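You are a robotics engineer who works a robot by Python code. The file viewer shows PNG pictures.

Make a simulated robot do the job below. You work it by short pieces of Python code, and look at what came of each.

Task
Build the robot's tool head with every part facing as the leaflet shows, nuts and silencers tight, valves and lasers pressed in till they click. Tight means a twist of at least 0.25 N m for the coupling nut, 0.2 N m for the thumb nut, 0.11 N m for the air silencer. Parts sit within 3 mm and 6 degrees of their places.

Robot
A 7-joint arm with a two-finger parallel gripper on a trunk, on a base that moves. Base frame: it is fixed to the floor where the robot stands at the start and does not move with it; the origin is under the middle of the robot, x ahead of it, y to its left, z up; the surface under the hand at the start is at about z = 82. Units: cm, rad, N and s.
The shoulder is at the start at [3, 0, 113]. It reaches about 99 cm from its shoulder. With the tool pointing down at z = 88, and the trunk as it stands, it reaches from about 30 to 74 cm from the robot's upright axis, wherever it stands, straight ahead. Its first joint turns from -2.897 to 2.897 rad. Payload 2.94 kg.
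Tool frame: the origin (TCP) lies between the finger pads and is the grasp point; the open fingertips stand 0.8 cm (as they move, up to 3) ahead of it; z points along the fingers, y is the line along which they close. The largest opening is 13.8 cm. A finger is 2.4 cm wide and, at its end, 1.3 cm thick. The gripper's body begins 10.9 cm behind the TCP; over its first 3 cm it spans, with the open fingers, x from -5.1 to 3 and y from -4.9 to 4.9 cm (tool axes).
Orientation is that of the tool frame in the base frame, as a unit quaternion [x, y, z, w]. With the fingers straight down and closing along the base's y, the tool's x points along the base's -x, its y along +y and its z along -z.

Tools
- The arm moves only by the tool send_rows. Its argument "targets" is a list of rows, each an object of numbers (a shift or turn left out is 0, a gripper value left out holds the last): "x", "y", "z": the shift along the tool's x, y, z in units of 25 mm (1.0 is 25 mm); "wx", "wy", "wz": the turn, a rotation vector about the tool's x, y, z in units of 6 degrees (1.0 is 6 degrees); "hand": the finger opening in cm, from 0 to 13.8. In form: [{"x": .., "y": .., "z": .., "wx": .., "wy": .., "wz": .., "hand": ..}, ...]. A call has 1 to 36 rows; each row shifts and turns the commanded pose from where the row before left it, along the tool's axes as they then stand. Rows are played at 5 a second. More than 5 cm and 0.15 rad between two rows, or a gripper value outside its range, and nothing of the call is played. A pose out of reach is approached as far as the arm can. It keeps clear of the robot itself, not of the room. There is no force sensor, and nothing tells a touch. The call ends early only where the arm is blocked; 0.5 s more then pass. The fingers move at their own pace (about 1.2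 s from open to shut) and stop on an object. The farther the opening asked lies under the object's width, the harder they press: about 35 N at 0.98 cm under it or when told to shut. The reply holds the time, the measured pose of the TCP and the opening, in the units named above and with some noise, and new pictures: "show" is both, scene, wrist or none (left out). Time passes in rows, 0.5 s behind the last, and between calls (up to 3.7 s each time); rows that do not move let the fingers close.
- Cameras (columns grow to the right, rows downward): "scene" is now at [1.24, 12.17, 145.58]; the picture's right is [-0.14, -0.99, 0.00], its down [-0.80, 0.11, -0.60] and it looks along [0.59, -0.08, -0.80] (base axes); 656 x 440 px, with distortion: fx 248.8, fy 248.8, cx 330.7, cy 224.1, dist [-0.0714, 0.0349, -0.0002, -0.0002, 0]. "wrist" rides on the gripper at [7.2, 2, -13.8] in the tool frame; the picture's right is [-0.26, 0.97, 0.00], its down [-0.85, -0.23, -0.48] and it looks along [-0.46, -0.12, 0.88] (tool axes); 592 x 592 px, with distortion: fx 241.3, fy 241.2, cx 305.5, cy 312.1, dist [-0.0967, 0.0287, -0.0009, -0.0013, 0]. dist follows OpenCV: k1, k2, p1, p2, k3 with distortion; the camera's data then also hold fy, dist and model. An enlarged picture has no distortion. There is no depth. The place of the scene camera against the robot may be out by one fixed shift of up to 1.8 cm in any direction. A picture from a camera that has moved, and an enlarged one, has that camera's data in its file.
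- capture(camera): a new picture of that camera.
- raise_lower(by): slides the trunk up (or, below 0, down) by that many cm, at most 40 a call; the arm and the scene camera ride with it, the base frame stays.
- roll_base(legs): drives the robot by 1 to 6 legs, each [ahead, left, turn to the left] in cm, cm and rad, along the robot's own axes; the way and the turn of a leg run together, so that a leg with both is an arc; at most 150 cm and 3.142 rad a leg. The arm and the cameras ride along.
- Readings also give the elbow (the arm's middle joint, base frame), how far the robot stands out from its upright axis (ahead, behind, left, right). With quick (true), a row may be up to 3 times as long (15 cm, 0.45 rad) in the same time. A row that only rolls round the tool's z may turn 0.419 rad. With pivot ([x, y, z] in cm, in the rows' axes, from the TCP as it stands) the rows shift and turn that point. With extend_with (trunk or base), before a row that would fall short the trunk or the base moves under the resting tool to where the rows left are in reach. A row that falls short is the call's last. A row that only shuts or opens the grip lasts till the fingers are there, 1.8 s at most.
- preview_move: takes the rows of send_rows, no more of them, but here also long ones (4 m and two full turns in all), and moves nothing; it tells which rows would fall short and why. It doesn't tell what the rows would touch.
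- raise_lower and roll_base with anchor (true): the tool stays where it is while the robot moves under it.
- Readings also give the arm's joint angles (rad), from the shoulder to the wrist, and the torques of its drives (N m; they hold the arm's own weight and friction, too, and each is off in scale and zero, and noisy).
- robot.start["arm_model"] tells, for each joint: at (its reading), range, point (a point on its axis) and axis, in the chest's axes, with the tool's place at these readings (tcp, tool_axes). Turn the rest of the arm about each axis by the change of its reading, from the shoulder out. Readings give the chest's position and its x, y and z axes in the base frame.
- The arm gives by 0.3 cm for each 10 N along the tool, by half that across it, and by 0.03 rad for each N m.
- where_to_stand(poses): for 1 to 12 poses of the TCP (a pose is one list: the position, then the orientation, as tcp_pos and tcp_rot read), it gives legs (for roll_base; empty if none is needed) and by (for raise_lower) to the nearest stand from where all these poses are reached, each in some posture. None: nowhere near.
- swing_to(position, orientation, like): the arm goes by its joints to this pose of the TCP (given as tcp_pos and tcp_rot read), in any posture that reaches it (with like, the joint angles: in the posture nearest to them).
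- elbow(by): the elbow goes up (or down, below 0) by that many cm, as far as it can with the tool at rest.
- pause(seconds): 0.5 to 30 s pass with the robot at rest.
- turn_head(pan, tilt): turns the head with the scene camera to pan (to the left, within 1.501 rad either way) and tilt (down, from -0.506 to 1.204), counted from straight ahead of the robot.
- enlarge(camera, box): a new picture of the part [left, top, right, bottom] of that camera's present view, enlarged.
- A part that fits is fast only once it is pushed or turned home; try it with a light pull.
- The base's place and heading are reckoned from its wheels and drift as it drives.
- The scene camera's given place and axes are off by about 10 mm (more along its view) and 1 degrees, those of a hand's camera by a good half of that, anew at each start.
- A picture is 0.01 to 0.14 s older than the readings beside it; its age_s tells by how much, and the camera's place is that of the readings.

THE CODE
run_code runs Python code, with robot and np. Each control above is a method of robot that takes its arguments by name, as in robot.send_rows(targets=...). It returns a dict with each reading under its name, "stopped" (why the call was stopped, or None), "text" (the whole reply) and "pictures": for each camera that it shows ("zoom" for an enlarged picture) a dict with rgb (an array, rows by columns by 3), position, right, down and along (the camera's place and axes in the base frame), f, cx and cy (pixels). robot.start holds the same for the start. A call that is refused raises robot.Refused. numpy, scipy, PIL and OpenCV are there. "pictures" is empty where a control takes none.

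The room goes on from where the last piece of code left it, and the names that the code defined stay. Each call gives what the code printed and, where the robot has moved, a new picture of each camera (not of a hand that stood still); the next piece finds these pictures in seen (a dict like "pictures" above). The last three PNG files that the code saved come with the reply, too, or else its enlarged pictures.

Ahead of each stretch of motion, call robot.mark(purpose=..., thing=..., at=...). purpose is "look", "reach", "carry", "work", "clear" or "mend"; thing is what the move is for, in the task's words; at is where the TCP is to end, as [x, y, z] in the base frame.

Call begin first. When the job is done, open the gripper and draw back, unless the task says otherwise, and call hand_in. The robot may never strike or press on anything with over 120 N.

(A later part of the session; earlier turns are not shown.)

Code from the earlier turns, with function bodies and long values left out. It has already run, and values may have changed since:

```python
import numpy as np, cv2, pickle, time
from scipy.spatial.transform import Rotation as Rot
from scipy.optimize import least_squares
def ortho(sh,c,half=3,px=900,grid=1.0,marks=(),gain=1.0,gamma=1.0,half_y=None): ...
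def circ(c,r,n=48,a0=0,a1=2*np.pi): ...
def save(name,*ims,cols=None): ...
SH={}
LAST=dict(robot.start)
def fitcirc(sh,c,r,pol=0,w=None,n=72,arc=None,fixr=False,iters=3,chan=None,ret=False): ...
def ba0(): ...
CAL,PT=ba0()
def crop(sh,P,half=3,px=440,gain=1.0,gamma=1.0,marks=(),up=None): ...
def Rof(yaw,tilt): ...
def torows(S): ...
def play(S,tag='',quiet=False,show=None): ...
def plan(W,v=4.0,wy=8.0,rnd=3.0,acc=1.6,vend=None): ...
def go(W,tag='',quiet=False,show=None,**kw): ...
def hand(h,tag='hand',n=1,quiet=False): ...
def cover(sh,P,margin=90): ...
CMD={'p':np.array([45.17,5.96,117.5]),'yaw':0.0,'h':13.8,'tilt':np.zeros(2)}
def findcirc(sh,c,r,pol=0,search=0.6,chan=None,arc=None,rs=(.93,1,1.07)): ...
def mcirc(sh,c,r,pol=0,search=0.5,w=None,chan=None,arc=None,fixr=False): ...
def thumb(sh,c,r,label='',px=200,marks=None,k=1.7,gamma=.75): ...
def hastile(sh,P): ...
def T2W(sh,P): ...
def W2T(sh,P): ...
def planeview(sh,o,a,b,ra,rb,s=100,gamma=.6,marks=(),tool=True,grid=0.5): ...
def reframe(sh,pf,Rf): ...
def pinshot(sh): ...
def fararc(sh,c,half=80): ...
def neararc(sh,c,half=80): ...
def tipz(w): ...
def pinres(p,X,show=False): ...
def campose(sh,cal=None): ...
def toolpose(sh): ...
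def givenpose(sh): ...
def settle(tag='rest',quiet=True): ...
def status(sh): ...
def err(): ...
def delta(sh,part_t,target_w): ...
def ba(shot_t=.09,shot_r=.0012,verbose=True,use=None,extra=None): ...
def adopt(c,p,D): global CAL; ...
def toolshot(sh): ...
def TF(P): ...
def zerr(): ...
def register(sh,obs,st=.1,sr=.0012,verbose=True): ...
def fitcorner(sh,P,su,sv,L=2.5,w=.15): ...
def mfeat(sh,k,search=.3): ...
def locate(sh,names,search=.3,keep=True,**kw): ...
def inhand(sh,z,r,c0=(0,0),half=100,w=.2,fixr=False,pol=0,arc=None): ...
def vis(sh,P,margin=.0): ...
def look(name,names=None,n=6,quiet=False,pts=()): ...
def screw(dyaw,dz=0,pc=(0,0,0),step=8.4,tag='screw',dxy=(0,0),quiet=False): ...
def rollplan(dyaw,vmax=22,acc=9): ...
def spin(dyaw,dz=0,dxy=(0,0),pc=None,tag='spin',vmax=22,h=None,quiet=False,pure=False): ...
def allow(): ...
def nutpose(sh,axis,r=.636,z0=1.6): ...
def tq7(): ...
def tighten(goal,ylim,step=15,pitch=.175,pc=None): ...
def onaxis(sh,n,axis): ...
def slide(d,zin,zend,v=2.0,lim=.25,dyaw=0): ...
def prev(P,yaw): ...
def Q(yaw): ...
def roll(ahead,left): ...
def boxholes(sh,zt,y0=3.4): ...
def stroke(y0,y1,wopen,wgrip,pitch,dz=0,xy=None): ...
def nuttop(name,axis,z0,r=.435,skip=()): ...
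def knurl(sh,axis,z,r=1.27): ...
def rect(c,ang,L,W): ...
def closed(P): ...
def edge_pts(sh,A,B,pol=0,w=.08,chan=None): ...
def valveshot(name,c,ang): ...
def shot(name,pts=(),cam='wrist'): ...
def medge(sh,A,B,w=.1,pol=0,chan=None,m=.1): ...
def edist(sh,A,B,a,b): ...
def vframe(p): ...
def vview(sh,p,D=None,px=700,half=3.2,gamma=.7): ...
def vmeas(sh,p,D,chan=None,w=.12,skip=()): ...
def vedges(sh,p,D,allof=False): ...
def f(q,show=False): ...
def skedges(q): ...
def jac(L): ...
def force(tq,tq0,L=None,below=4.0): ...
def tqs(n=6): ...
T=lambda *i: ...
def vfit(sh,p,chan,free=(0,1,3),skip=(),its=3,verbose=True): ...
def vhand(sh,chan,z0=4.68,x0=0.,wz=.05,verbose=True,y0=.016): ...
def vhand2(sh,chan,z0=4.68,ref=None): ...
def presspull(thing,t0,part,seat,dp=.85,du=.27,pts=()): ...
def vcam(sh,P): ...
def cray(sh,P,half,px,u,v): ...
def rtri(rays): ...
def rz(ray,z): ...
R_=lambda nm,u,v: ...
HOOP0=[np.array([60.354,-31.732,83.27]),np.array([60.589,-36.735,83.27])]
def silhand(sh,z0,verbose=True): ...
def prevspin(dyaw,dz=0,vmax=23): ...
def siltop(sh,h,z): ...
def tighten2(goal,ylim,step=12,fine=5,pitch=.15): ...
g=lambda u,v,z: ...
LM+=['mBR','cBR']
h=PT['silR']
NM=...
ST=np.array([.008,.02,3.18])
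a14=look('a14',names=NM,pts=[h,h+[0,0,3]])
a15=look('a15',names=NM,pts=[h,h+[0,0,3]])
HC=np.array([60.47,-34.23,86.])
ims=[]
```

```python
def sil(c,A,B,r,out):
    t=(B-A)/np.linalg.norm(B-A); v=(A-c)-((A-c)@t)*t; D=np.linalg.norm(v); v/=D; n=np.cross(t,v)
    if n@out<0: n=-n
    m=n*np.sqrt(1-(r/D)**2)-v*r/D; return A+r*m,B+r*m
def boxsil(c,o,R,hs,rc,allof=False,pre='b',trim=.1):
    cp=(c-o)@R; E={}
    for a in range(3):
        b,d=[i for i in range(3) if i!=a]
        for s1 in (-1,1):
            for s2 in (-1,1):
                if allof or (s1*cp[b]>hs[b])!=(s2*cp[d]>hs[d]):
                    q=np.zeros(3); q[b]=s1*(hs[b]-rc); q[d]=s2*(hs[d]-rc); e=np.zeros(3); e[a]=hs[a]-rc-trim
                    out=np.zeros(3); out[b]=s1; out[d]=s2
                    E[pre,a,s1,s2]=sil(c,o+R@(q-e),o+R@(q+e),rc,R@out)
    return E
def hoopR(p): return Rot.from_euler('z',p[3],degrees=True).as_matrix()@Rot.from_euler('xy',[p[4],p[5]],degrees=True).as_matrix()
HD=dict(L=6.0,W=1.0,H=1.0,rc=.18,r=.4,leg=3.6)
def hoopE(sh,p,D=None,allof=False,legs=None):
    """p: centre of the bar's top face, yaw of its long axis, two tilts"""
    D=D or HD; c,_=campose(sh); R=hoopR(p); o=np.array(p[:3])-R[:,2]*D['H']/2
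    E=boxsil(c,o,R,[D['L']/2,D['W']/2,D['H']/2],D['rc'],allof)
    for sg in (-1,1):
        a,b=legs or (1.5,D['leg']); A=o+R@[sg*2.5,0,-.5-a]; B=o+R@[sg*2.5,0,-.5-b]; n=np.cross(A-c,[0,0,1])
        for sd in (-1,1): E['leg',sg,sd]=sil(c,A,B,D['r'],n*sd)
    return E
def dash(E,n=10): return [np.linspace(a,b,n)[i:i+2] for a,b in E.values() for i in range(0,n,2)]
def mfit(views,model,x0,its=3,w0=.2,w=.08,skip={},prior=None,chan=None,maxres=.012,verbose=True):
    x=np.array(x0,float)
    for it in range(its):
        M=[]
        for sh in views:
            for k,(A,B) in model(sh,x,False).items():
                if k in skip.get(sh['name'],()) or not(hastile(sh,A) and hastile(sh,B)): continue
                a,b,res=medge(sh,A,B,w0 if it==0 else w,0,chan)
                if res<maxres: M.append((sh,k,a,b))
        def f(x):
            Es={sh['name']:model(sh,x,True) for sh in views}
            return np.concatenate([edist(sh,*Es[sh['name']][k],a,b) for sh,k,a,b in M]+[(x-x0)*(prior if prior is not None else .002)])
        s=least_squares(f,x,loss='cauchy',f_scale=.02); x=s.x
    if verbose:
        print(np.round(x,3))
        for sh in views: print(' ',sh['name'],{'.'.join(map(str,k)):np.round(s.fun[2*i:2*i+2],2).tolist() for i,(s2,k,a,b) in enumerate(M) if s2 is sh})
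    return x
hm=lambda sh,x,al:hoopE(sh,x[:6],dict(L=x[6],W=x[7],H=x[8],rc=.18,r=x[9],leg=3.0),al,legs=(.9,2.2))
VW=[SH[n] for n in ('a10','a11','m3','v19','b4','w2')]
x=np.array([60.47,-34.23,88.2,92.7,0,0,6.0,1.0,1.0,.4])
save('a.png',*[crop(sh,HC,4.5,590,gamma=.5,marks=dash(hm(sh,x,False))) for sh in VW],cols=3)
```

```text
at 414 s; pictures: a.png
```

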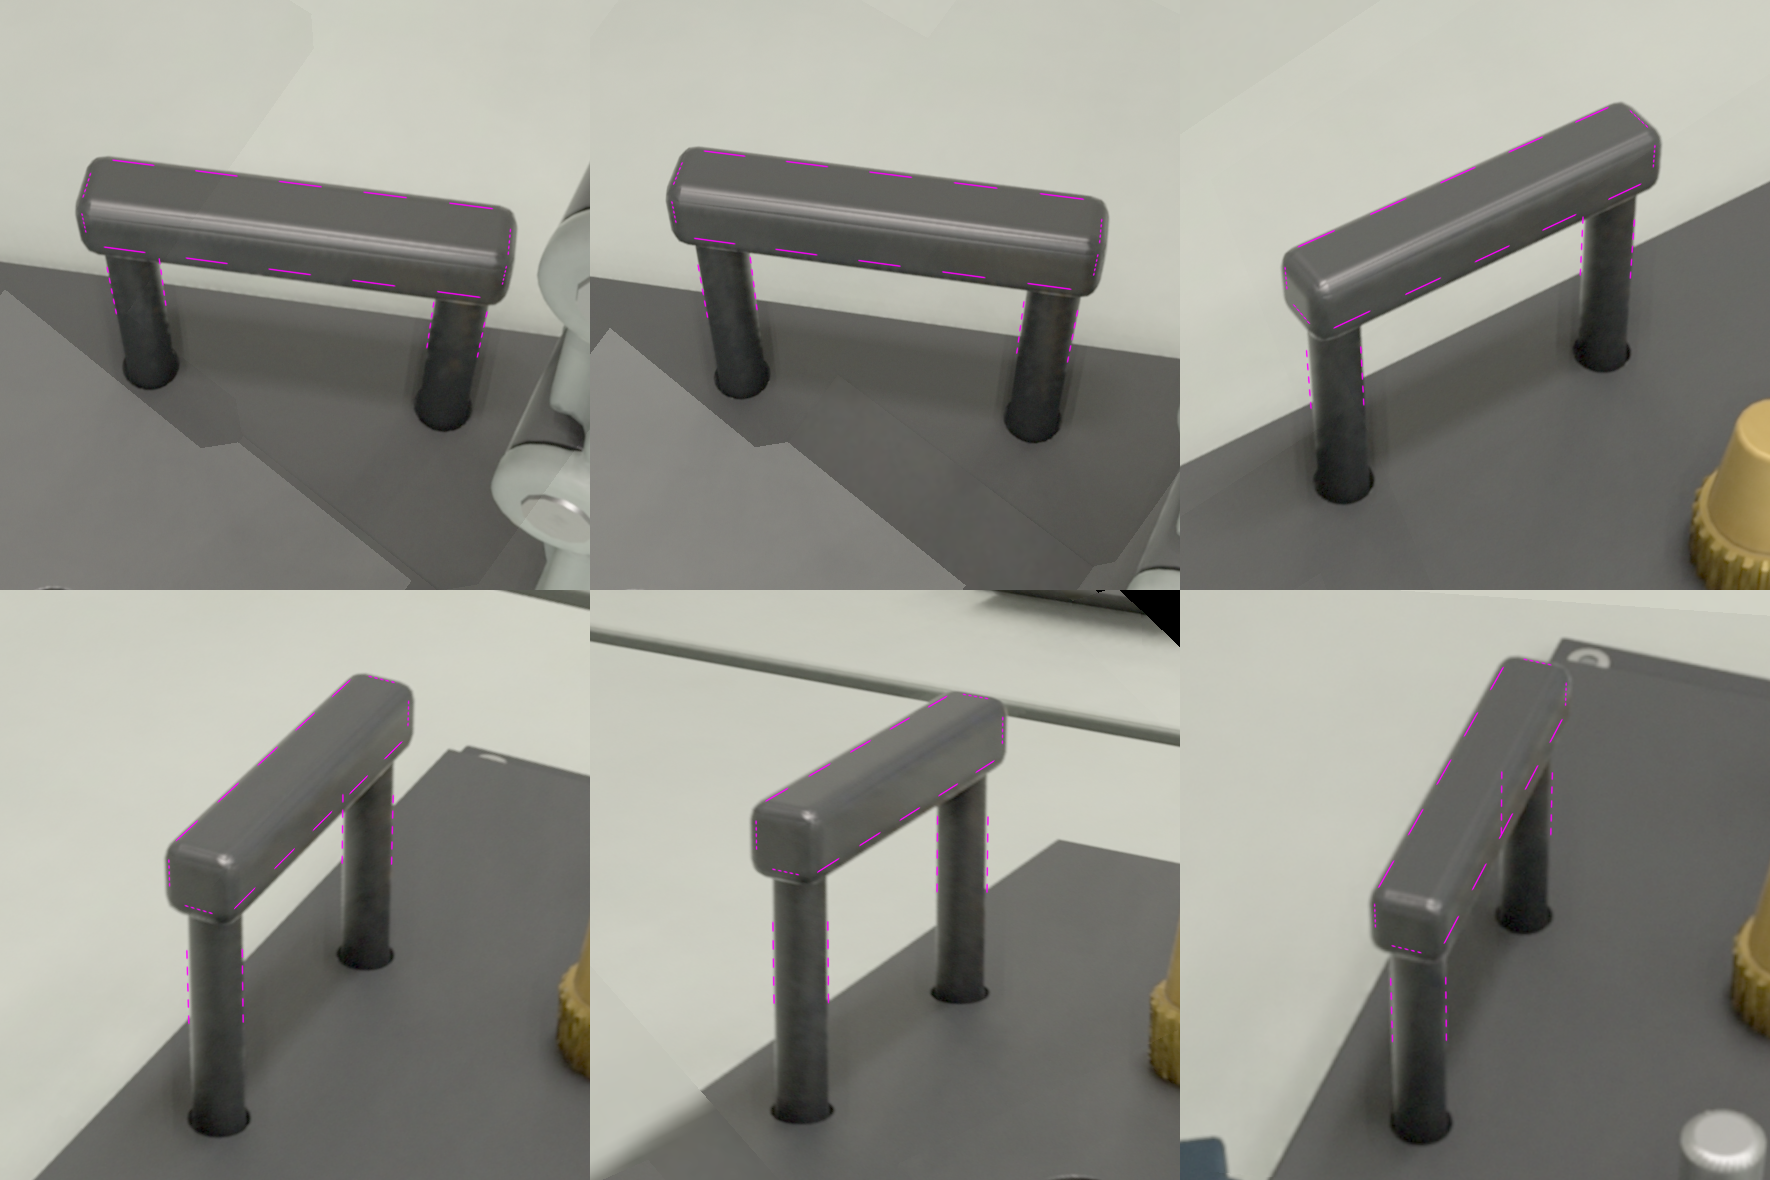

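```python
x=np.array([60.47,-34.23,88.25,92.7,0,0,6.1,1.1,1.15,.39])
x=mfit(VW,hm,x,w0=.12,w=.07); HX=x
save('a.png',*[crop(sh,HC,4.5,590,gamma=.5,marks=dash(hm(sh,x,False))) for sh in VW[:3]],cols=3)
```

```text
[ 60.47  -34.249  88.2    92.965  -0.1    -0.243   6.151   1.115   1.121   0.387]
  a10 {'b.0.-1.1': [0.01, 0.01], 'b.0.1.-1': [0.0, 0.0], 'b.1.-1.1': [-0.0, 0.0], 'b.1.1.1': [0.01, 0.01], 'b.2.-1.1': [-0.0, -0.0], 'b.2.1.1': [-0.01, -0.01], 'leg.-1.-1': [0.01, 0.0], 'leg.-1.1': [-0.0, -0.01], 'leg.1.-1': [0.01, 0.01], 'leg.1.1': [-0.0, 0.03]}
  a11 {'b.0.-1.1': [0.01, 0.02], 'b.0.1.-1': [0.02, 0.02], 'b.1.-1.1': [-0.01, -0.01], 'b.1.1.1': [0.01, 0.01], 'b.2.-1.1': [0.01, 0.01], 'b.2.1.1': [0.0, 0.0], 'leg.-1.-1': [0.0, -0.01], 'leg.-1.1': [-0.02, 0.0], 'leg.1.-1': [0.01, 0.0], 'leg.1.1': [-0.01, 0.0]}
  m3 {'b.0.-1.1': [-0.01, -0.02], 'b.0.1.-1': [-0.01, -0.01], 'b.1.-1.1': [0.01, 0.01], 'b.1.1.-1': [-0.02, -0.02], 'b.2.-1.1': [-0.0, -0.0], 'b.2.1.-1': [0.02, 0.02], 'leg.-1.-1': [-0.02, -0.02], 'leg.-1.1': [-0.02, -0.02], 'leg.1.-1': [-0.01, -0.02], 'leg.1.1': [-0.01, -0.02]}
  v19 {'b.0.-1.1': [-0.01, -0.01], 'b.0.1.-1': [-0.03, -0.0], 'b.1.-1.1': [0.01, 0.01], 'b.1.1.-1': [0.0, 0.02], 'b.2.-1.1': [0.01, 0.0], 'b.2.1.-1': [0.02, 0.01], 'leg.-1.-1': [-0.03, -0.01], 'leg.-1.1': [0.0, -0.01], 'leg.1.-1': [-0.01, -0.01], 'leg.1.1': [-0.01, 0.0]}
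  b4 {'b.0.-1.1': [0.02, 0.0], 'b.0.1.-1': [0.01, 0.02], 'b.1.-1.1': [-0.01, -0.01], 'b.1.1.-1': [0.02, 0.02], 'b.2.-1.1': [-0.02, -0.02], 'b.2.1.-1': [-0.01, -0.01], 'leg.-1.-1': [0.01, 0.0], 'leg.-1.1': [0.01, 0.01], 'leg.1.-1': [0.01, 0.01], 'leg.1.1': [0.02, 0.01]}
  w2 {'b.0.-1.1': [0.0, 0.0], 'b.0.1.-1': [-0.01, -0.03], 'b.1.-1.1': [0.02, 0.03], 'b.1.1.-1': [-0.04, -0.05], 'b.2.-1.1': [-0.01, 0.02], 'b.2.1.-1': [-0.0, -0.0], 'leg.-1.1': [0.03, 0.03], 'leg.1.-1': [0.04, 0.04], 'leg.1.1': [0.03, 0.05]}
at 414 s; pictures: a.png
```

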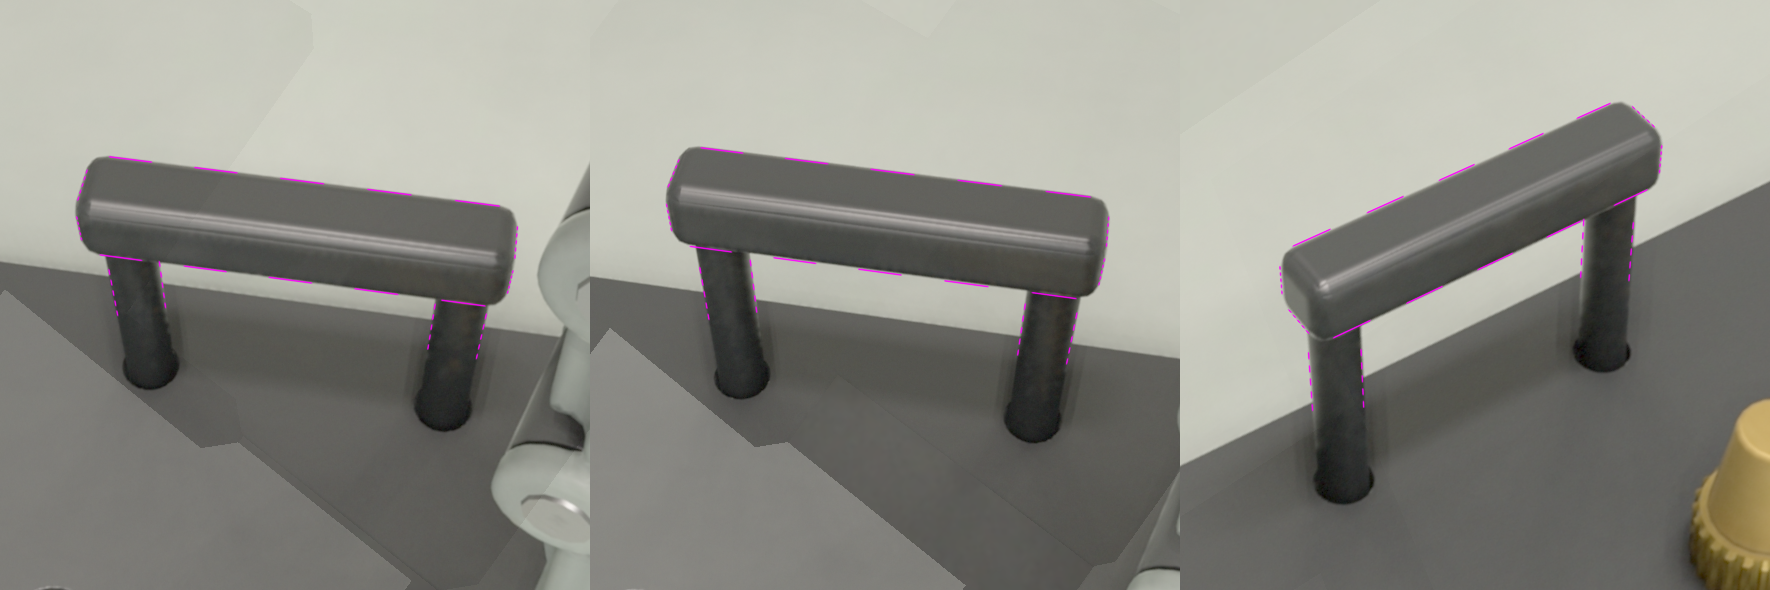

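```python
HD.update(L=6.15,W=1.115,H=1.12,rc=.18,r=.39,leg=3.2)
robot.mark(purpose='clear',thing='air silencer',at=[50.05,-12.65,94])
hand(3.3,'open')
LM=[k for k in LM if k!='silR']
print(tipz(6.2),tipz(7.4))
zg=88.2-1.5+tipz(6.2)
robot.mark(purpose='reach',thing='hoop',at=[60.47,-34.25,round(zg,1)])
p0=CMD['p'].copy(); c=HX[:3]
S=plan([dict(z=93.6,v=2.0,r=.5),dict(p=[p0[0]+1.5,p0[1]-3,94.8],yaw=-184,h=7.5),dict(p=[c[0]-.1,c[1]-.1,94.2],yaw=-177,v=3,r=1.5),dict(z=91.9,v=1.4)])
for s_ in S: print(np.round(s_[0],2),round(s_[1],1),s_[2])
pr=robot.preview_move(targets=torows(S))['text'][:300]; print(pr)
```

```text
open t=415.0 p [ 49.89 -12.49  90.34] err [-0.178  0.177  0.139] yaw -186.0 (+0.27) tilt [0.12 0.11] w 3.22 j7 2.082 tq [0.92, -12.88, -6.02, -2.59, -0.17, 0.0, 0.0]
2.8916401663922877 2.767427120602219
[ 50.07 -12.67  91.39] -186.0 None
[ 50.08 -12.68  93.27] -186.0 None
[ 50.94 -14.42  94.3 ] -184.8 5.734333209283125
[ 52.2  -17.01  94.75] -183.5 None
[ 53.41 -19.58  94.67] -182.5 7.5
[ 54.62 -22.15  94.59] -181.6 None
[ 55.83 -24.72  94.51] -180.6 None
[ 57.04 -27.28  94.43] -179.6 None
[ 58.25 -29.85  94.34] -178.7 None
[ 59.46 -32.42  94.26] -177.7 None
[ 60.24 -34.07  93.94] -177.1 None
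[ 60.37 -34.35  92.91] -177.0 None
[ 60.37 -34.35  91.9 ] -177.0 None
every row is in reach
at 415 s; pictures: scene, wrist
```

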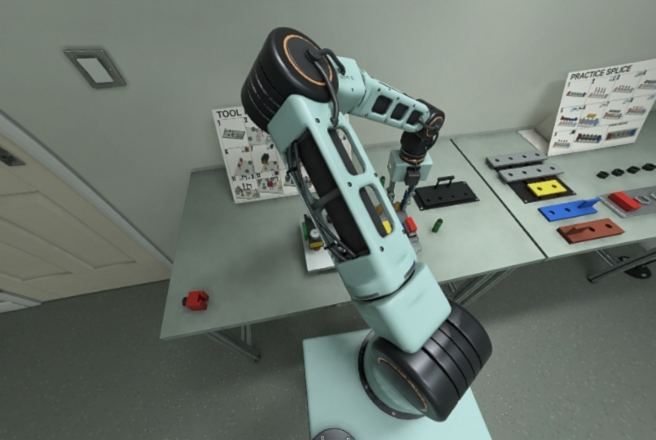

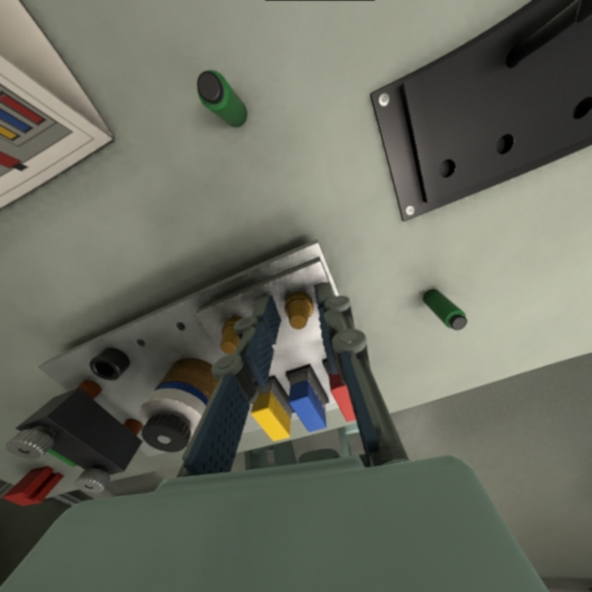

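```python
play(S,'over hoop'); settle()
HP=[HX[:3],HX[:3]+[0,2.5,0],HX[:3]-[0,2.5,0],HOOP0[0],HOOP0[1]]
c1=look('c1',names=['hh0','hh1','cBR','mBR'],pts=HP)
hm6=lambda sh,x,al:hoopE(sh,x,HD,al,legs=(1.3,3.0))
save('b.png',crop(c1,HC,4.5,900,gamma=.5,marks=dash(hm6(c1,HX[:6],False))))
print(W2T(c1,HX[:3]))
```

```text
over hoop t=417.9 p [ 60.28 -34.29  91.87] err [-0.09   0.059 -0.03 ] yaw -177.0 (+0.32) tilt [0.22 0.35] w 7.47 j7 2.025 tq [-0.56, -20.67, -5.73, -3.55, 0.14, 0.01, 0.05]
  ['hh1', 'cBR', 'mBR'] reg c1 3 dp [-0.07   0.057 -0.129] dr [ 0.06 -0.02  0.1 ] res mm [0.03 0.09 0.07]
 c1 tool [ 60.422 -34.113  91.958] -cmd [0.052 0.236 0.058] given-cmd [0.122 0.179 0.186] read-cmd [-0.02   0.139 -0.01 ] yaw -176.67 tilt [0.09 0.41] w 7.47
[0.032 0.166 3.757]
at 418 s; pictures: scene, wrist, b.png
```

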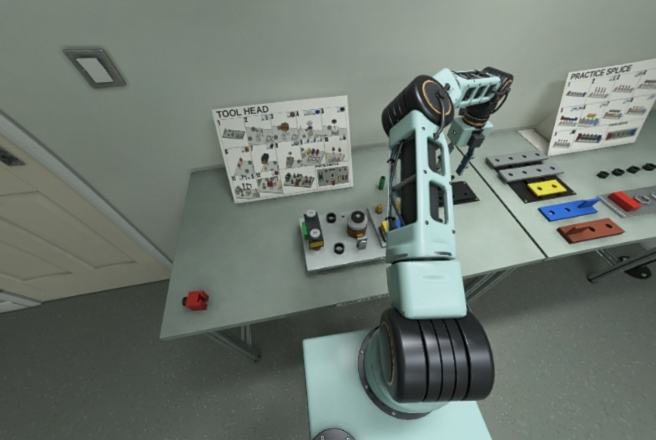

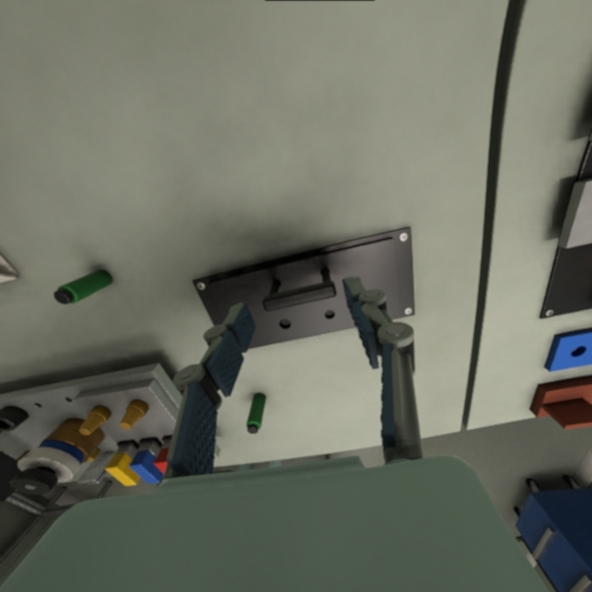

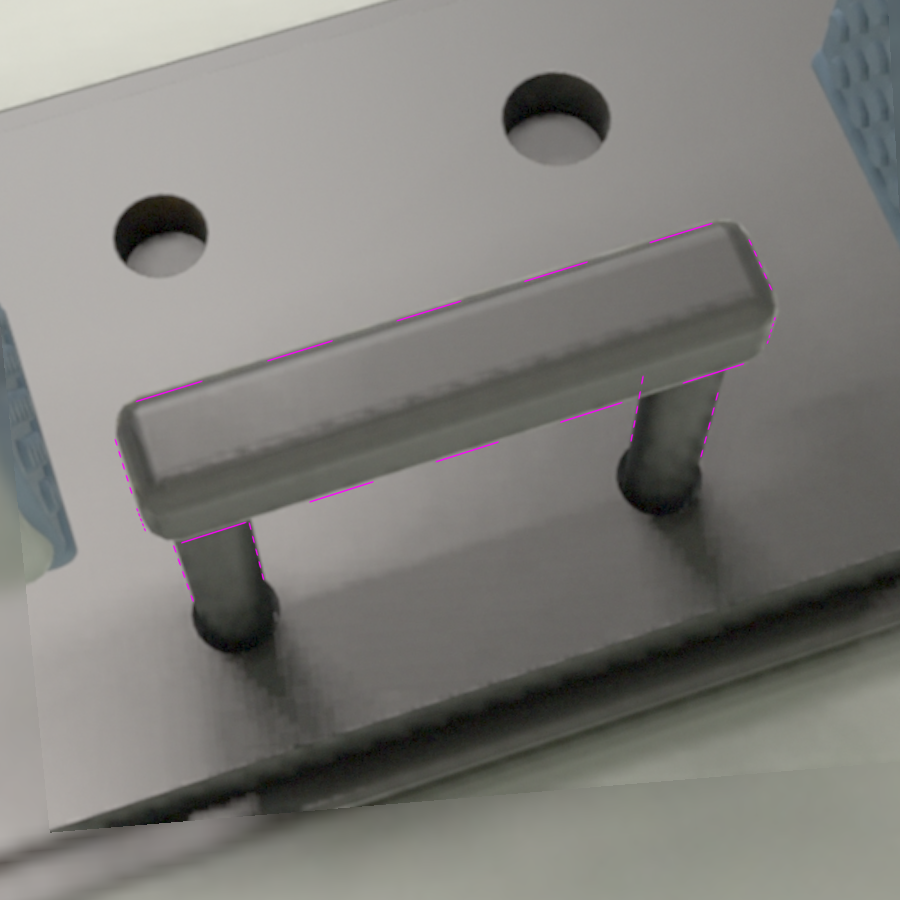

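```python
zb=1.5-.6; ztool=tipz(6.2)-zb   # bar centre under the TCP
k=HX[:3]-[0,0,.6]; d=k-T2W(c1,[0,.016,ztool]); print(d)
go([dict(p=CMD['p']+d*[1,1,.3],yaw=CMD['yaw']-.35,v=1.2,r=.3),dict(z=CMD['p'][2]+d[2],v=1.0)],'at hoop')
hand(5.15,'grip')
c2=look('c2',names=['hh0','hh1','cBR','mBR'],pts=HP)
SKH={'c2':[('b',1,1,1),('b',1,-1,1),('b',2,1,1),('b',2,-1,1),('b',2,1,-1),('b',2,-1,-1),('b',1,1,-1),('b',1,-1,-1)]}
hm7=lambda sh,x,al:hoopE(sh,x,HD,al,legs=(2.2,3.6))
x=mfit([c2],hm7,HX[:6],w0=.12,w=.07,skip=SKH,prior=np.array([.01,.01,1,.002,.01,.01]))
print(W2T(c2,x[:3]))
save('b.png',crop(c2,HC,4.5,900,gamma=.5,marks=dash(hm7(c2,x,False))))
```

```text
[ 0.044 -0.135 -2.366]
at hoop t=419.3 p [ 60.38 -34.35  89.5 ] err [-0.034  0.134 -0.034] yaw -177.3 (+0.10) tilt [0.22 0.46] w 7.47 j7 2.028 tq [0.18, -20.82, -5.79, -3.88, 0.19, 0.05, 0.05]
grip t=420.1 p [ 60.39 -34.32  89.52] err [-0.024  0.164 -0.014] yaw -177.3 (+0.10) tilt [0.22 0.46] w 6.16 j7 2.028 tq [0.45, -20.6, -6.04, -3.91, 0.01, -0.02, 0.04]
  ['hh1', 'cBR'] reg c2 2 dp [-0.09   0.123 -0.227] dr [ 0.02 -0.01  0.05] res mm [0.02 0.02]
 c2 tool [ 60.456 -34.309  89.573] -cmd [0.042 0.175 0.04 ] given-cmd [0.133 0.051 0.267] read-cmd [ 0.046  0.214 -0.014] yaw -177.20 tilt [0.08 0.52] w 6.16
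[ 60.453 -34.324  88.199  92.751   0.306  -0.414]
  c2 {'b.0.-1.-1': [-0.0, -0.01], 'b.0.1.1': [0.0, 0.01], 'leg.-1.-1': [0.0, 0.01], 'leg.-1.1': [-0.0, -0.01], 'leg.1.-1': [0.01, 0.01], 'leg.1.1': [0.0, -0.01]}
[-0.006  0.027  1.374]
at 420 s; pictures: scene, wrist, b.png
```

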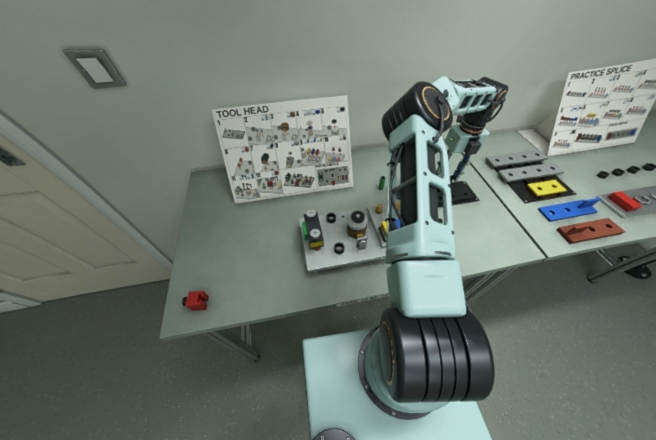

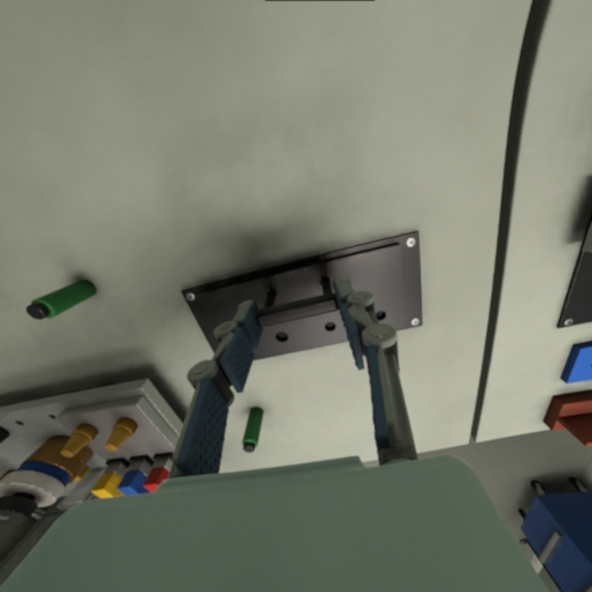

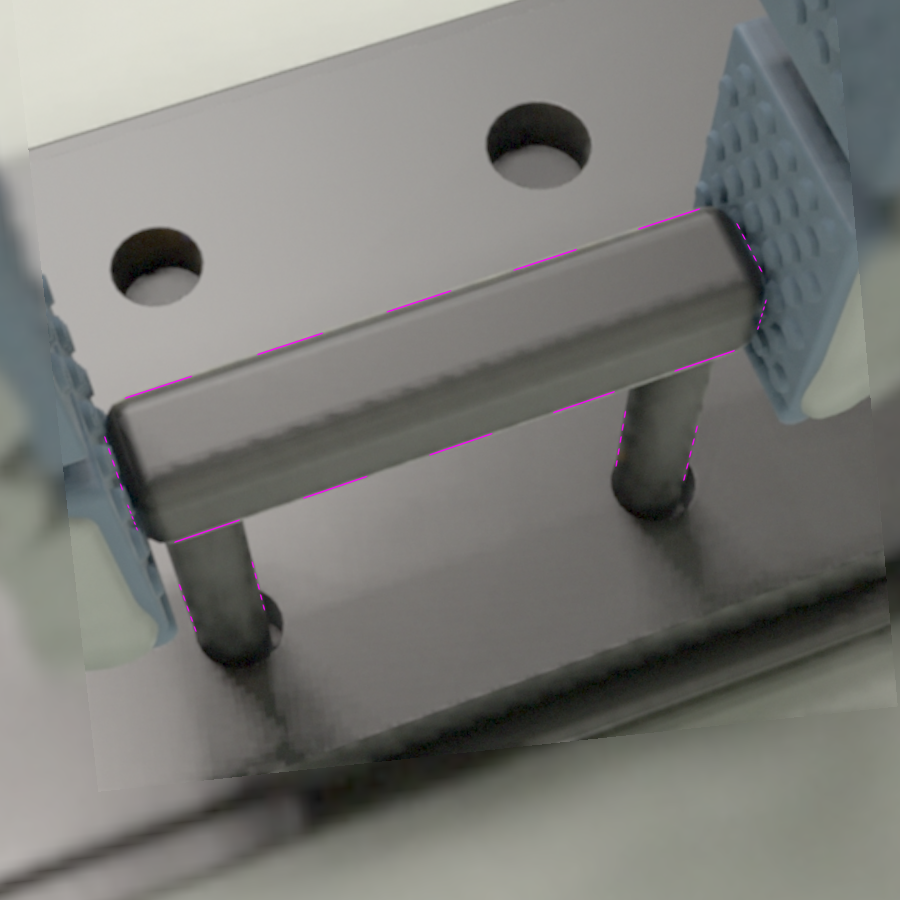

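```python
HT=(PT['hoopL']+PT['hoopR'])/2; hv=PT['hoopL']-PT['hoopR']; HA=np.degrees(np.arctan2(hv[1],hv[0])); print(HT,HA,np.linalg.norm(hv))
robot.mark(purpose='carry',thing='hoop',at=[50.87,1.32,92.0])
yw=CMD['yaw']+(HA-92.8); t=np.array([HT[0]-.02,HT[1]-.08,93.9]); p0=CMD['p'].copy()
S=plan([dict(z=91.6,v=1.0,r=.4),dict(p=[p0[0]-.5,p0[1]+2,96.5]),dict(p=[55.5,-16,99.3]),dict(p=[t[0]+.3,t[1]-1.2,99.3],yaw=yw,r=2),dict(p=[t[0],t[1],97],v=2,r=1),dict(z=t[2],v=1.3)])
for s_ in S: print(np.round(s_[0],2),round(s_[1],1))
pr=robot.preview_move(targets=torows(S))['text'][:300]; print(pr)
if pr.startswith('every'):
    play(S,'over holes'); settle(); t0=T(-1,-2)
    NM=['lasB','cBL','mBR','cBR','lasF']
    c3=look('c3',names=NM,pts=[PT['hoopL'],PT['hoopR'],HT+[0,2.5,6],HT+[0,-2.5,6],HT+[0,0,6]])
    x0=np.array([*T2W(c3,[-.006,.027,1.374]),HA,0,0])
    hm8=lambda sh,x,al:hoopE(sh,x,HD,al,legs=(2.2,4.4))
    save('a.png',*c3['ims'],cols=6); save('b.png',crop(c3,HT+[0,0,3],4.5,1200,gamma=.5,marks=dash(hm8(c3,x0,False))+[circ(PT['hoopL'],.47),circ(PT['hoopR'],.47)]))
```

```text
[50.87   1.321 85.85 ] 92.89427474722487 4.999067015822127
[ 60.41 -34.48  90.45] -177.3
[ 60.41 -34.47  91.44] -177.4
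[ 60.28 -33.95  92.92] -177.3
[ 59.93 -32.56  95.56] -177.3
[ 59.08 -29.39  97.03] -177.3
[ 58.07 -25.59  97.67] -177.3
[ 57.05 -21.8   98.31] -177.3
[ 56.04 -18.01  98.95] -177.3
[ 55.01 -14.19  99.28] -177.3
[ 53.97 -10.36  99.3 ] -177.3
[52.93 -6.52 99.3 ] -177.3
[51.9  -2.72 99.3 ] -177.3
[51.21 -0.16 99.03] -177.3
[50.93  0.92 97.58] -177.3
[50.85  1.24 96.23] -177.3
[50.85  1.24 94.94] -177.3
[50.85  1.24 93.9 ] -177.3
every row is in reach
over holes t=423.9 p [50.8   1.46 93.93] err [-0.05   0.219  0.03 ] yaw -177.3 (+0.01) tilt [0.1  0.46] w 6.16 j7 2.251 tq [-0.25, -12.02, -6.44, -3.64, 0.05, 0.0, 0.08]
  ['lasF', 'mBR', 'cBL'] reg c3 3 dp [-0.138 -0.014 -0.038] dr [ 0.03 -0.04  0.12] res mm [0.03 0.01 0.04]
 c3 tool [50.828  1.363 93.951] -cmd [-0.021  0.121  0.051] given-cmd [0.117 0.136 0.089] read-cmd [0.01  0.259 0.03 ] yaw -177.11 tilt [0.11 0.5 ] w 6.16
at 424 s; pictures: scene, wrist, a.png, b.png
```

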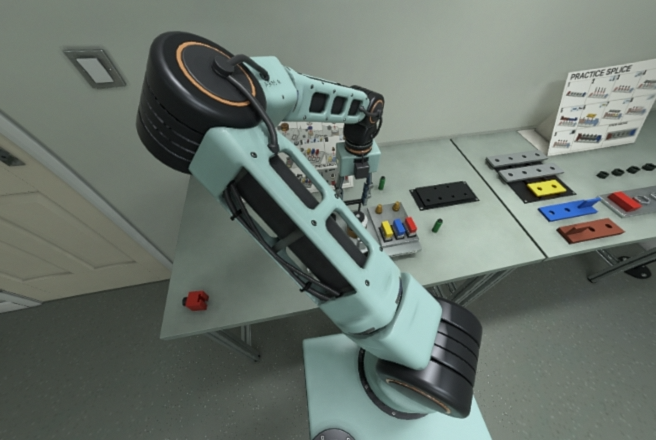

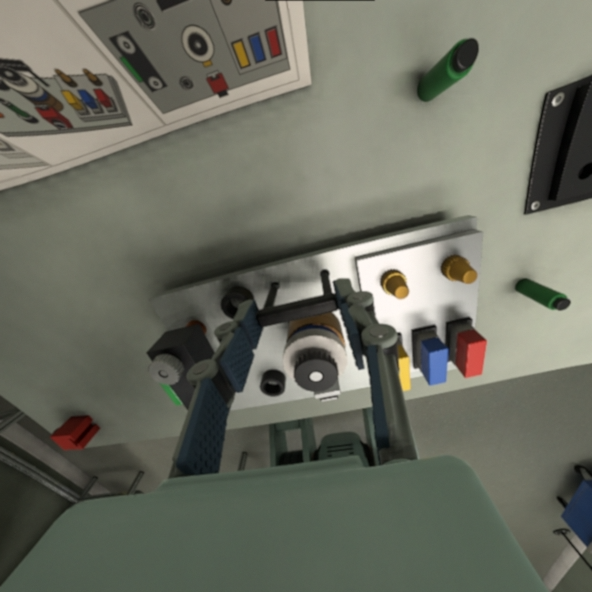

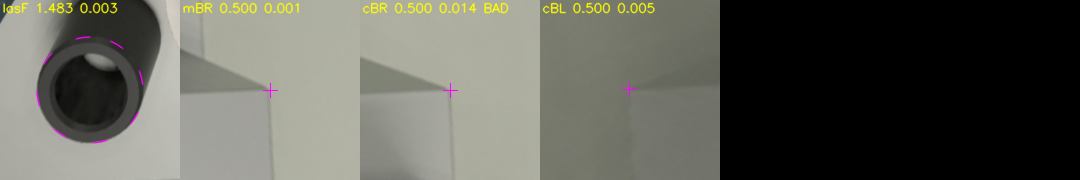

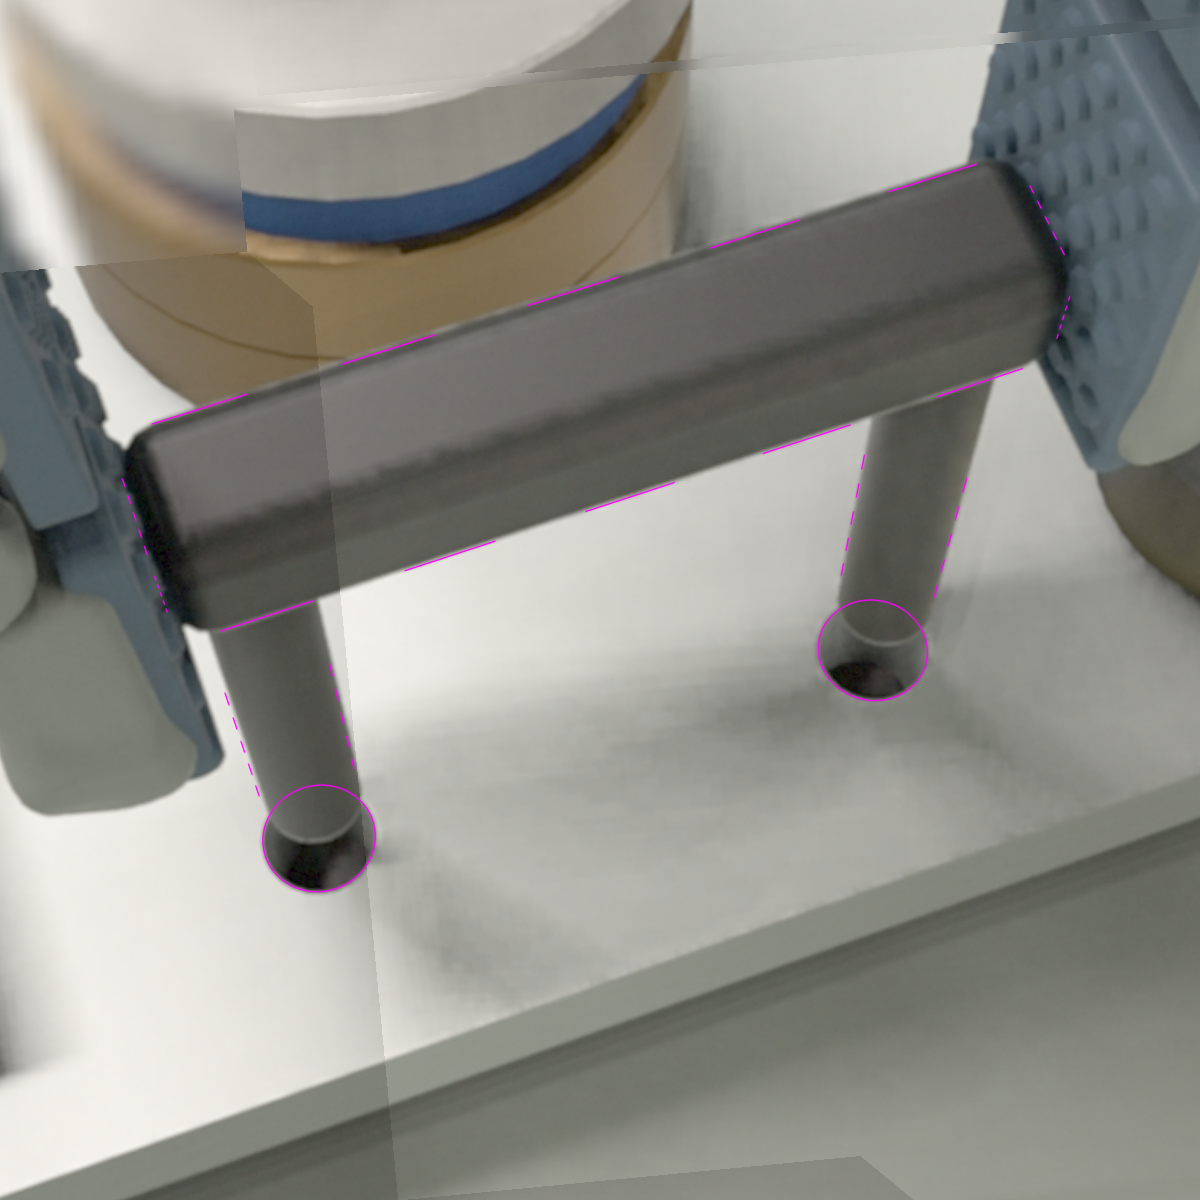

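```python
SKH['c3']=SKH['c2']
tp,Rt=toolpose(c3); print(Rt[:,2],toolpose(c2)[1][:,2])
x2=x.copy()
x3=mfit([c3],hm8,np.array([*T2W(c3,[-.006,.027,1.374]),HA,.05,-.4]),w0=.12,w=.07,skip=SKH,prior=np.array([.01,.01,1,.002,.1,.003]))
R=hoopR(x3); print(W2T(c3,x3[:3]),R[:,2])
for sg,k in ((1,'hoopL'),(-1,'hoopR')):
    c=x3[:3]+R@[sg*2.5,0,-5.95]
    cc,rr,e=fitcirc(c3,c,.37,0,w=.12,arc=neararc(c3,c,70),fixr=True)
    p,_=campose(c3); X,res=rtri([(p,(cc-p)/np.linalg.norm(cc-p)),(c,R[:,2])]); print(k,np.round(cc,3),round(e,4),'tip',np.round(X,3),res,'len',(x3[:3]-X)@R[:,2],'d',PT[k]-X)
    print('   hole',fitcirc(c3,PT[k],.475,1,w=.12,arc=neararc(c3,PT[k],70),fixr=True)[0]-PT[k])
save('b.png',crop(c3,HT+[0,0,1],3.5,1200,gamma=.5,marks=dash(hm8(c3,x3,False))))
```

```text
[ 0.002  0.009 -1.   ] [ 0.001  0.009 -1.   ]
[50.817  1.359 92.575 93.043  0.076 -0.155]
  c3 {'b.0.-1.-1': [-0.01, 0.01], 'b.0.1.1': [0.01, -0.0], 'leg.-1.-1': [0.0, 0.0], 'leg.-1.1': [-0.0, -0.01], 'leg.1.-1': [0.01, 0.01], 'leg.1.1': [-0.0, -0.0]}
[-0.014  0.015  1.376] [ 0.001 -0.003  1.   ]
hoopL [50.687  3.874 86.632] 0.0121 tip [50.678  3.875 86.615] [0.004 0.004] len 5.966997747321923 d [ 0.065 -0.057 -0.764]
   hole [-0.016  0.008  0.   ]
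hoopR [50.951 -1.127 86.618] 0.0047 tip [50.941 -1.125 86.591] [0.003 0.003] len 5.977057440874446 d [ 0.054 -0.05  -0.742]
   hole [0.007 0.001 0.   ]
at 424 s; pictures: b.png
```

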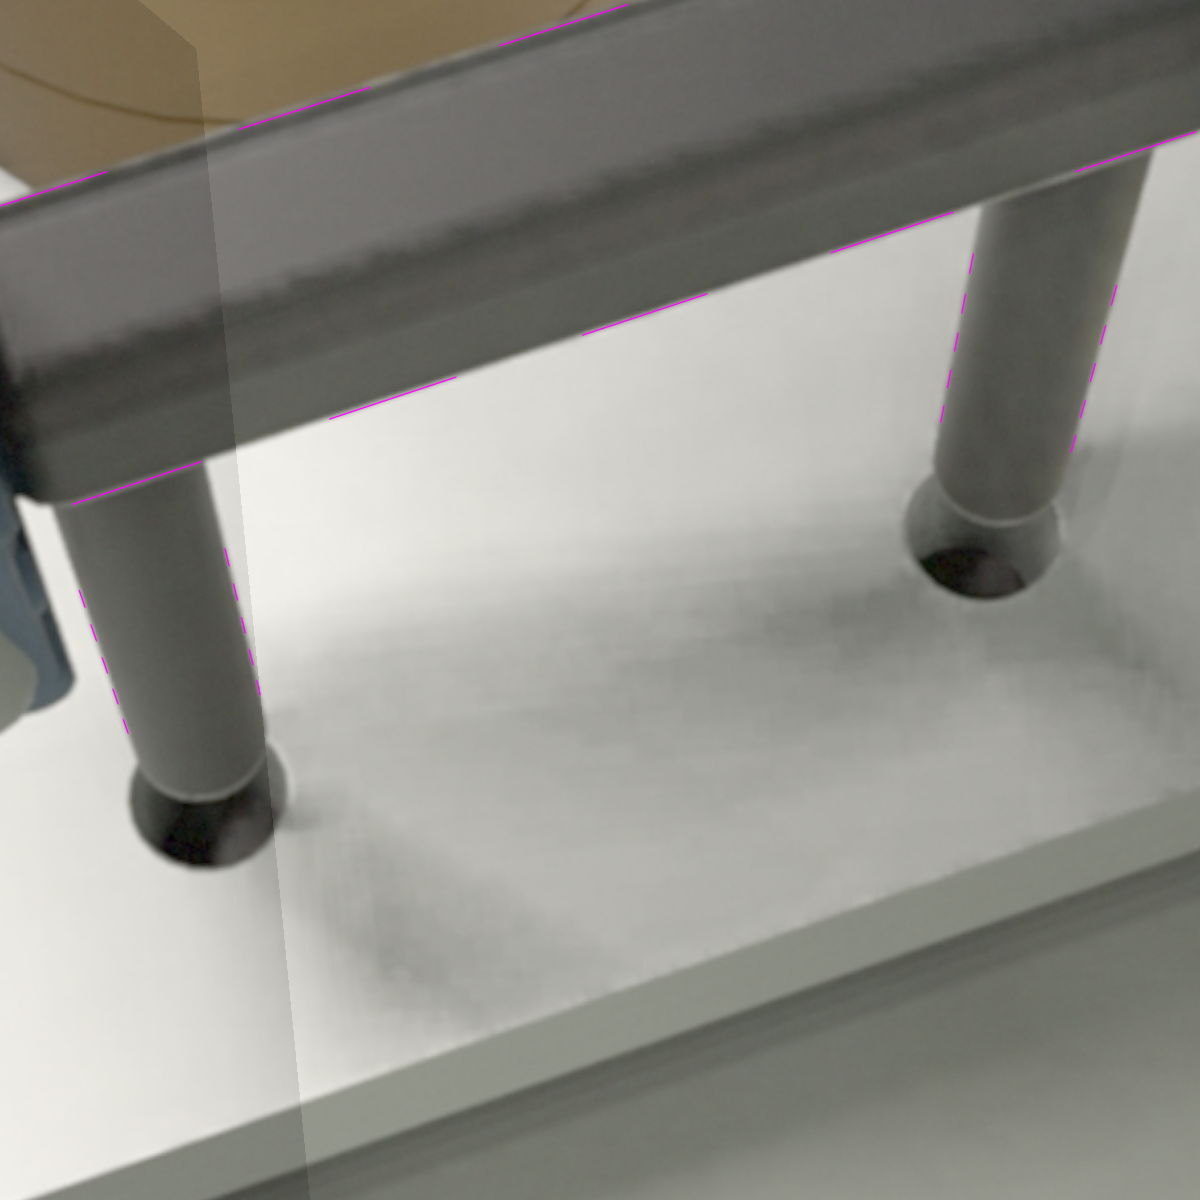

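```python
TIP=W2T(c3,np.array([50.81,1.375,86.6])); print(TIP)
for P in (np.array([64.8,-12.7,87]),np.array([64.8,-12.7,83]),np.array([31.3,45.5,84])): cover(c3,P,15)
p0=CMD['p'].copy()
go([dict(p=p0+[.06,-.055,-.4],yaw=CMD['yaw']-.1,v=.55,r=.08),dict(z=p0[2]-1.15,v=.55)],'enter'); settle()
c4=look('c4',names=NM,pts=[PT['hoopL'],PT['hoopR'],HT+[0,0,6]]); print(delta(c4,TIP,HT),force(T(-1,-2),t0,below=7)[0])
save('b.png',crop(c4,HT+[0,0,1],3.5,900,gamma=.5))
```

```text
[-0.036  0.051  7.351]
enter t=425.4 p [50.91  1.2  92.84] err [0.    0.014 0.09 ] yaw -177.4 (+0.11) tilt [0.1  0.46] w 6.16 j7 2.238 tq [0.23, -12.3, -6.37, -3.95, 0.02, 0.17, 0.04]
  ['lasF', 'mBR', 'cBR'] reg c4 3 dp [-0.112  0.041 -0.115] dr [0.09 0.02 0.14] res mm [0.03 0.12 0.07]
 c4 tool [50.886  1.272 92.836] -cmd [-0.024  0.086  0.086] given-cmd [0.088 0.044 0.201] read-cmd [0.06  0.074 0.12 ] yaw -177.13 tilt [0.1  0.47] w 6.16
[0.004 0.042 0.365] [-0.2  0.2  0.8]
at 426 s; pictures: scene, wrist, b.png
```

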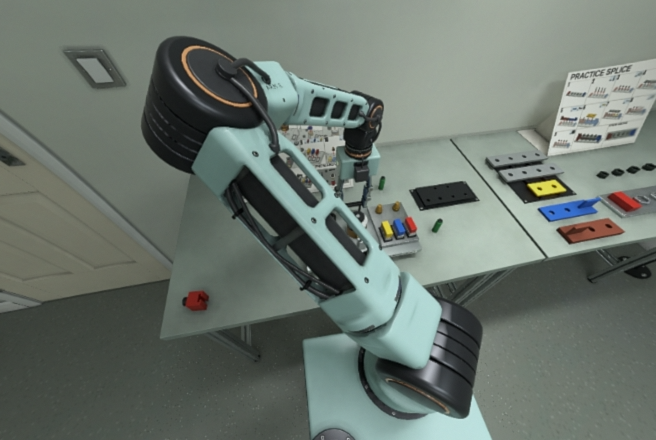

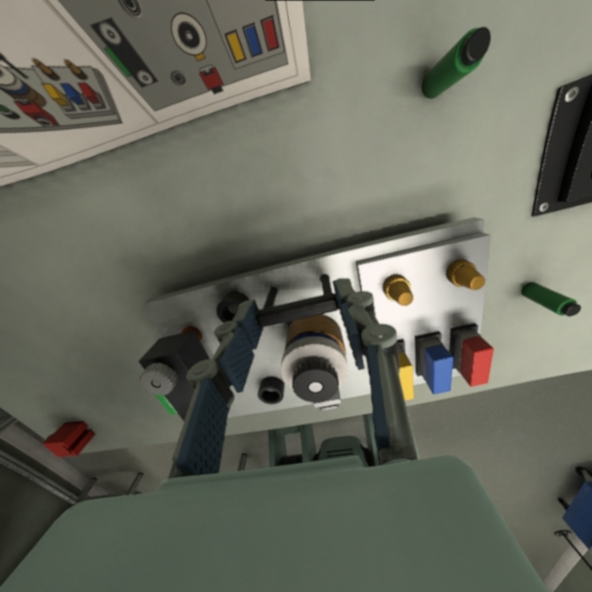

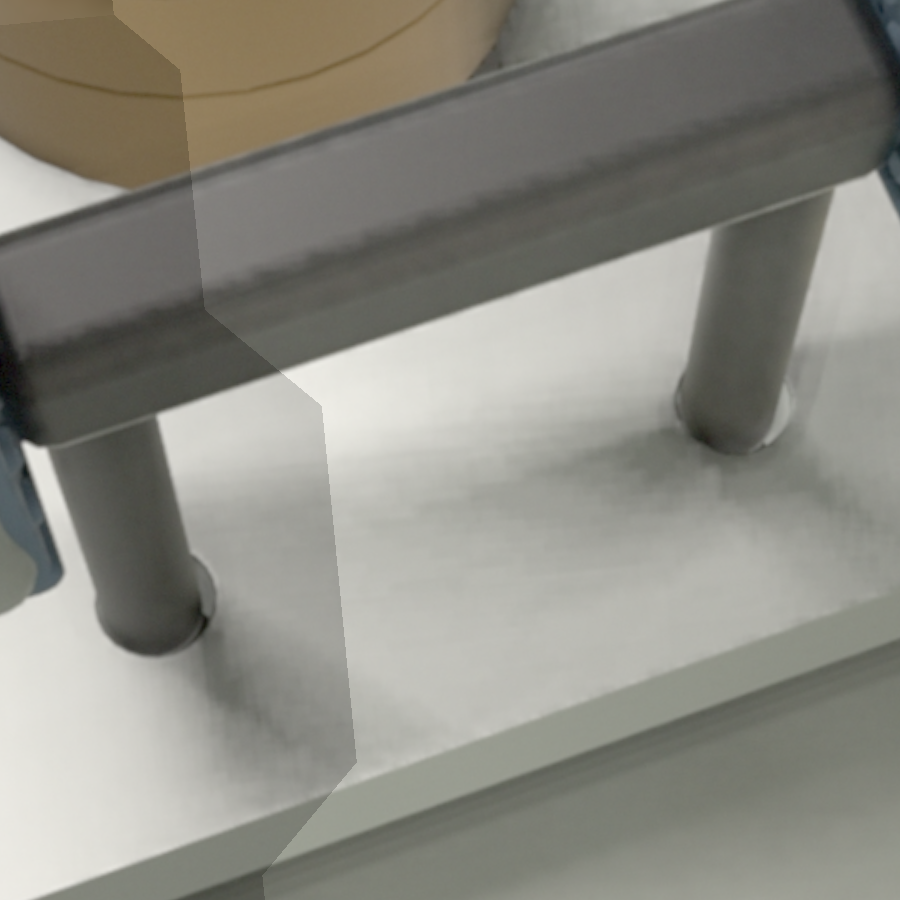

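```python
go([dict(p=CMD['p']+[0,.04,-1.08],v=.6)],'seat'); settle()
c5=look('c5',names=NM,pts=[PT['hoopL'],PT['hoopR'],HT+[0,0,5]]); print(delta(c5,TIP,HT),force(T(-1,-2),t0,below=7)[0])
ims=[]
for nm in ('v19','v3'):
    ims.append(ortho(SH[nm],PT['hoopR']-[0,0,1.2],1,450,gamma=.6,grid=.5,marks=[circ(PT['hoopR']-[0,0,1.2],.47)]))
save('b.png',*ims,crop(c5,HT+[0,0,1],3.5,450,gamma=.5),cols=3)
```

```text
seat t=426.5 p [50.83  1.2  91.84] err [-0.08  -0.026  0.17 ] yaw -177.4 (+0.11) tilt [0.1  0.46] w 6.16 j7 2.227 tq [-0.35, -12.75, -6.38, -3.29, 0.08, 0.0, 0.03]
  ['lasF', 'mBR', 'cBR'] reg c5 3 dp [-0.002  0.086 -0.075] dr [0.06 0.01 0.09] res mm [0.02 0.08 0.05]
 c5 tool [50.903  1.256 91.798] -cmd [-0.007  0.03   0.128] given-cmd [-0.005 -0.056  0.203] read-cmd [0.    0.024 0.18 ] yaw -177.17 tilt [0.01 0.45] w 6.16
[-0.002  0.06   1.403] [-0.1  0.1  0.8]
at 427 s; pictures: scene, wrist, b.png
```

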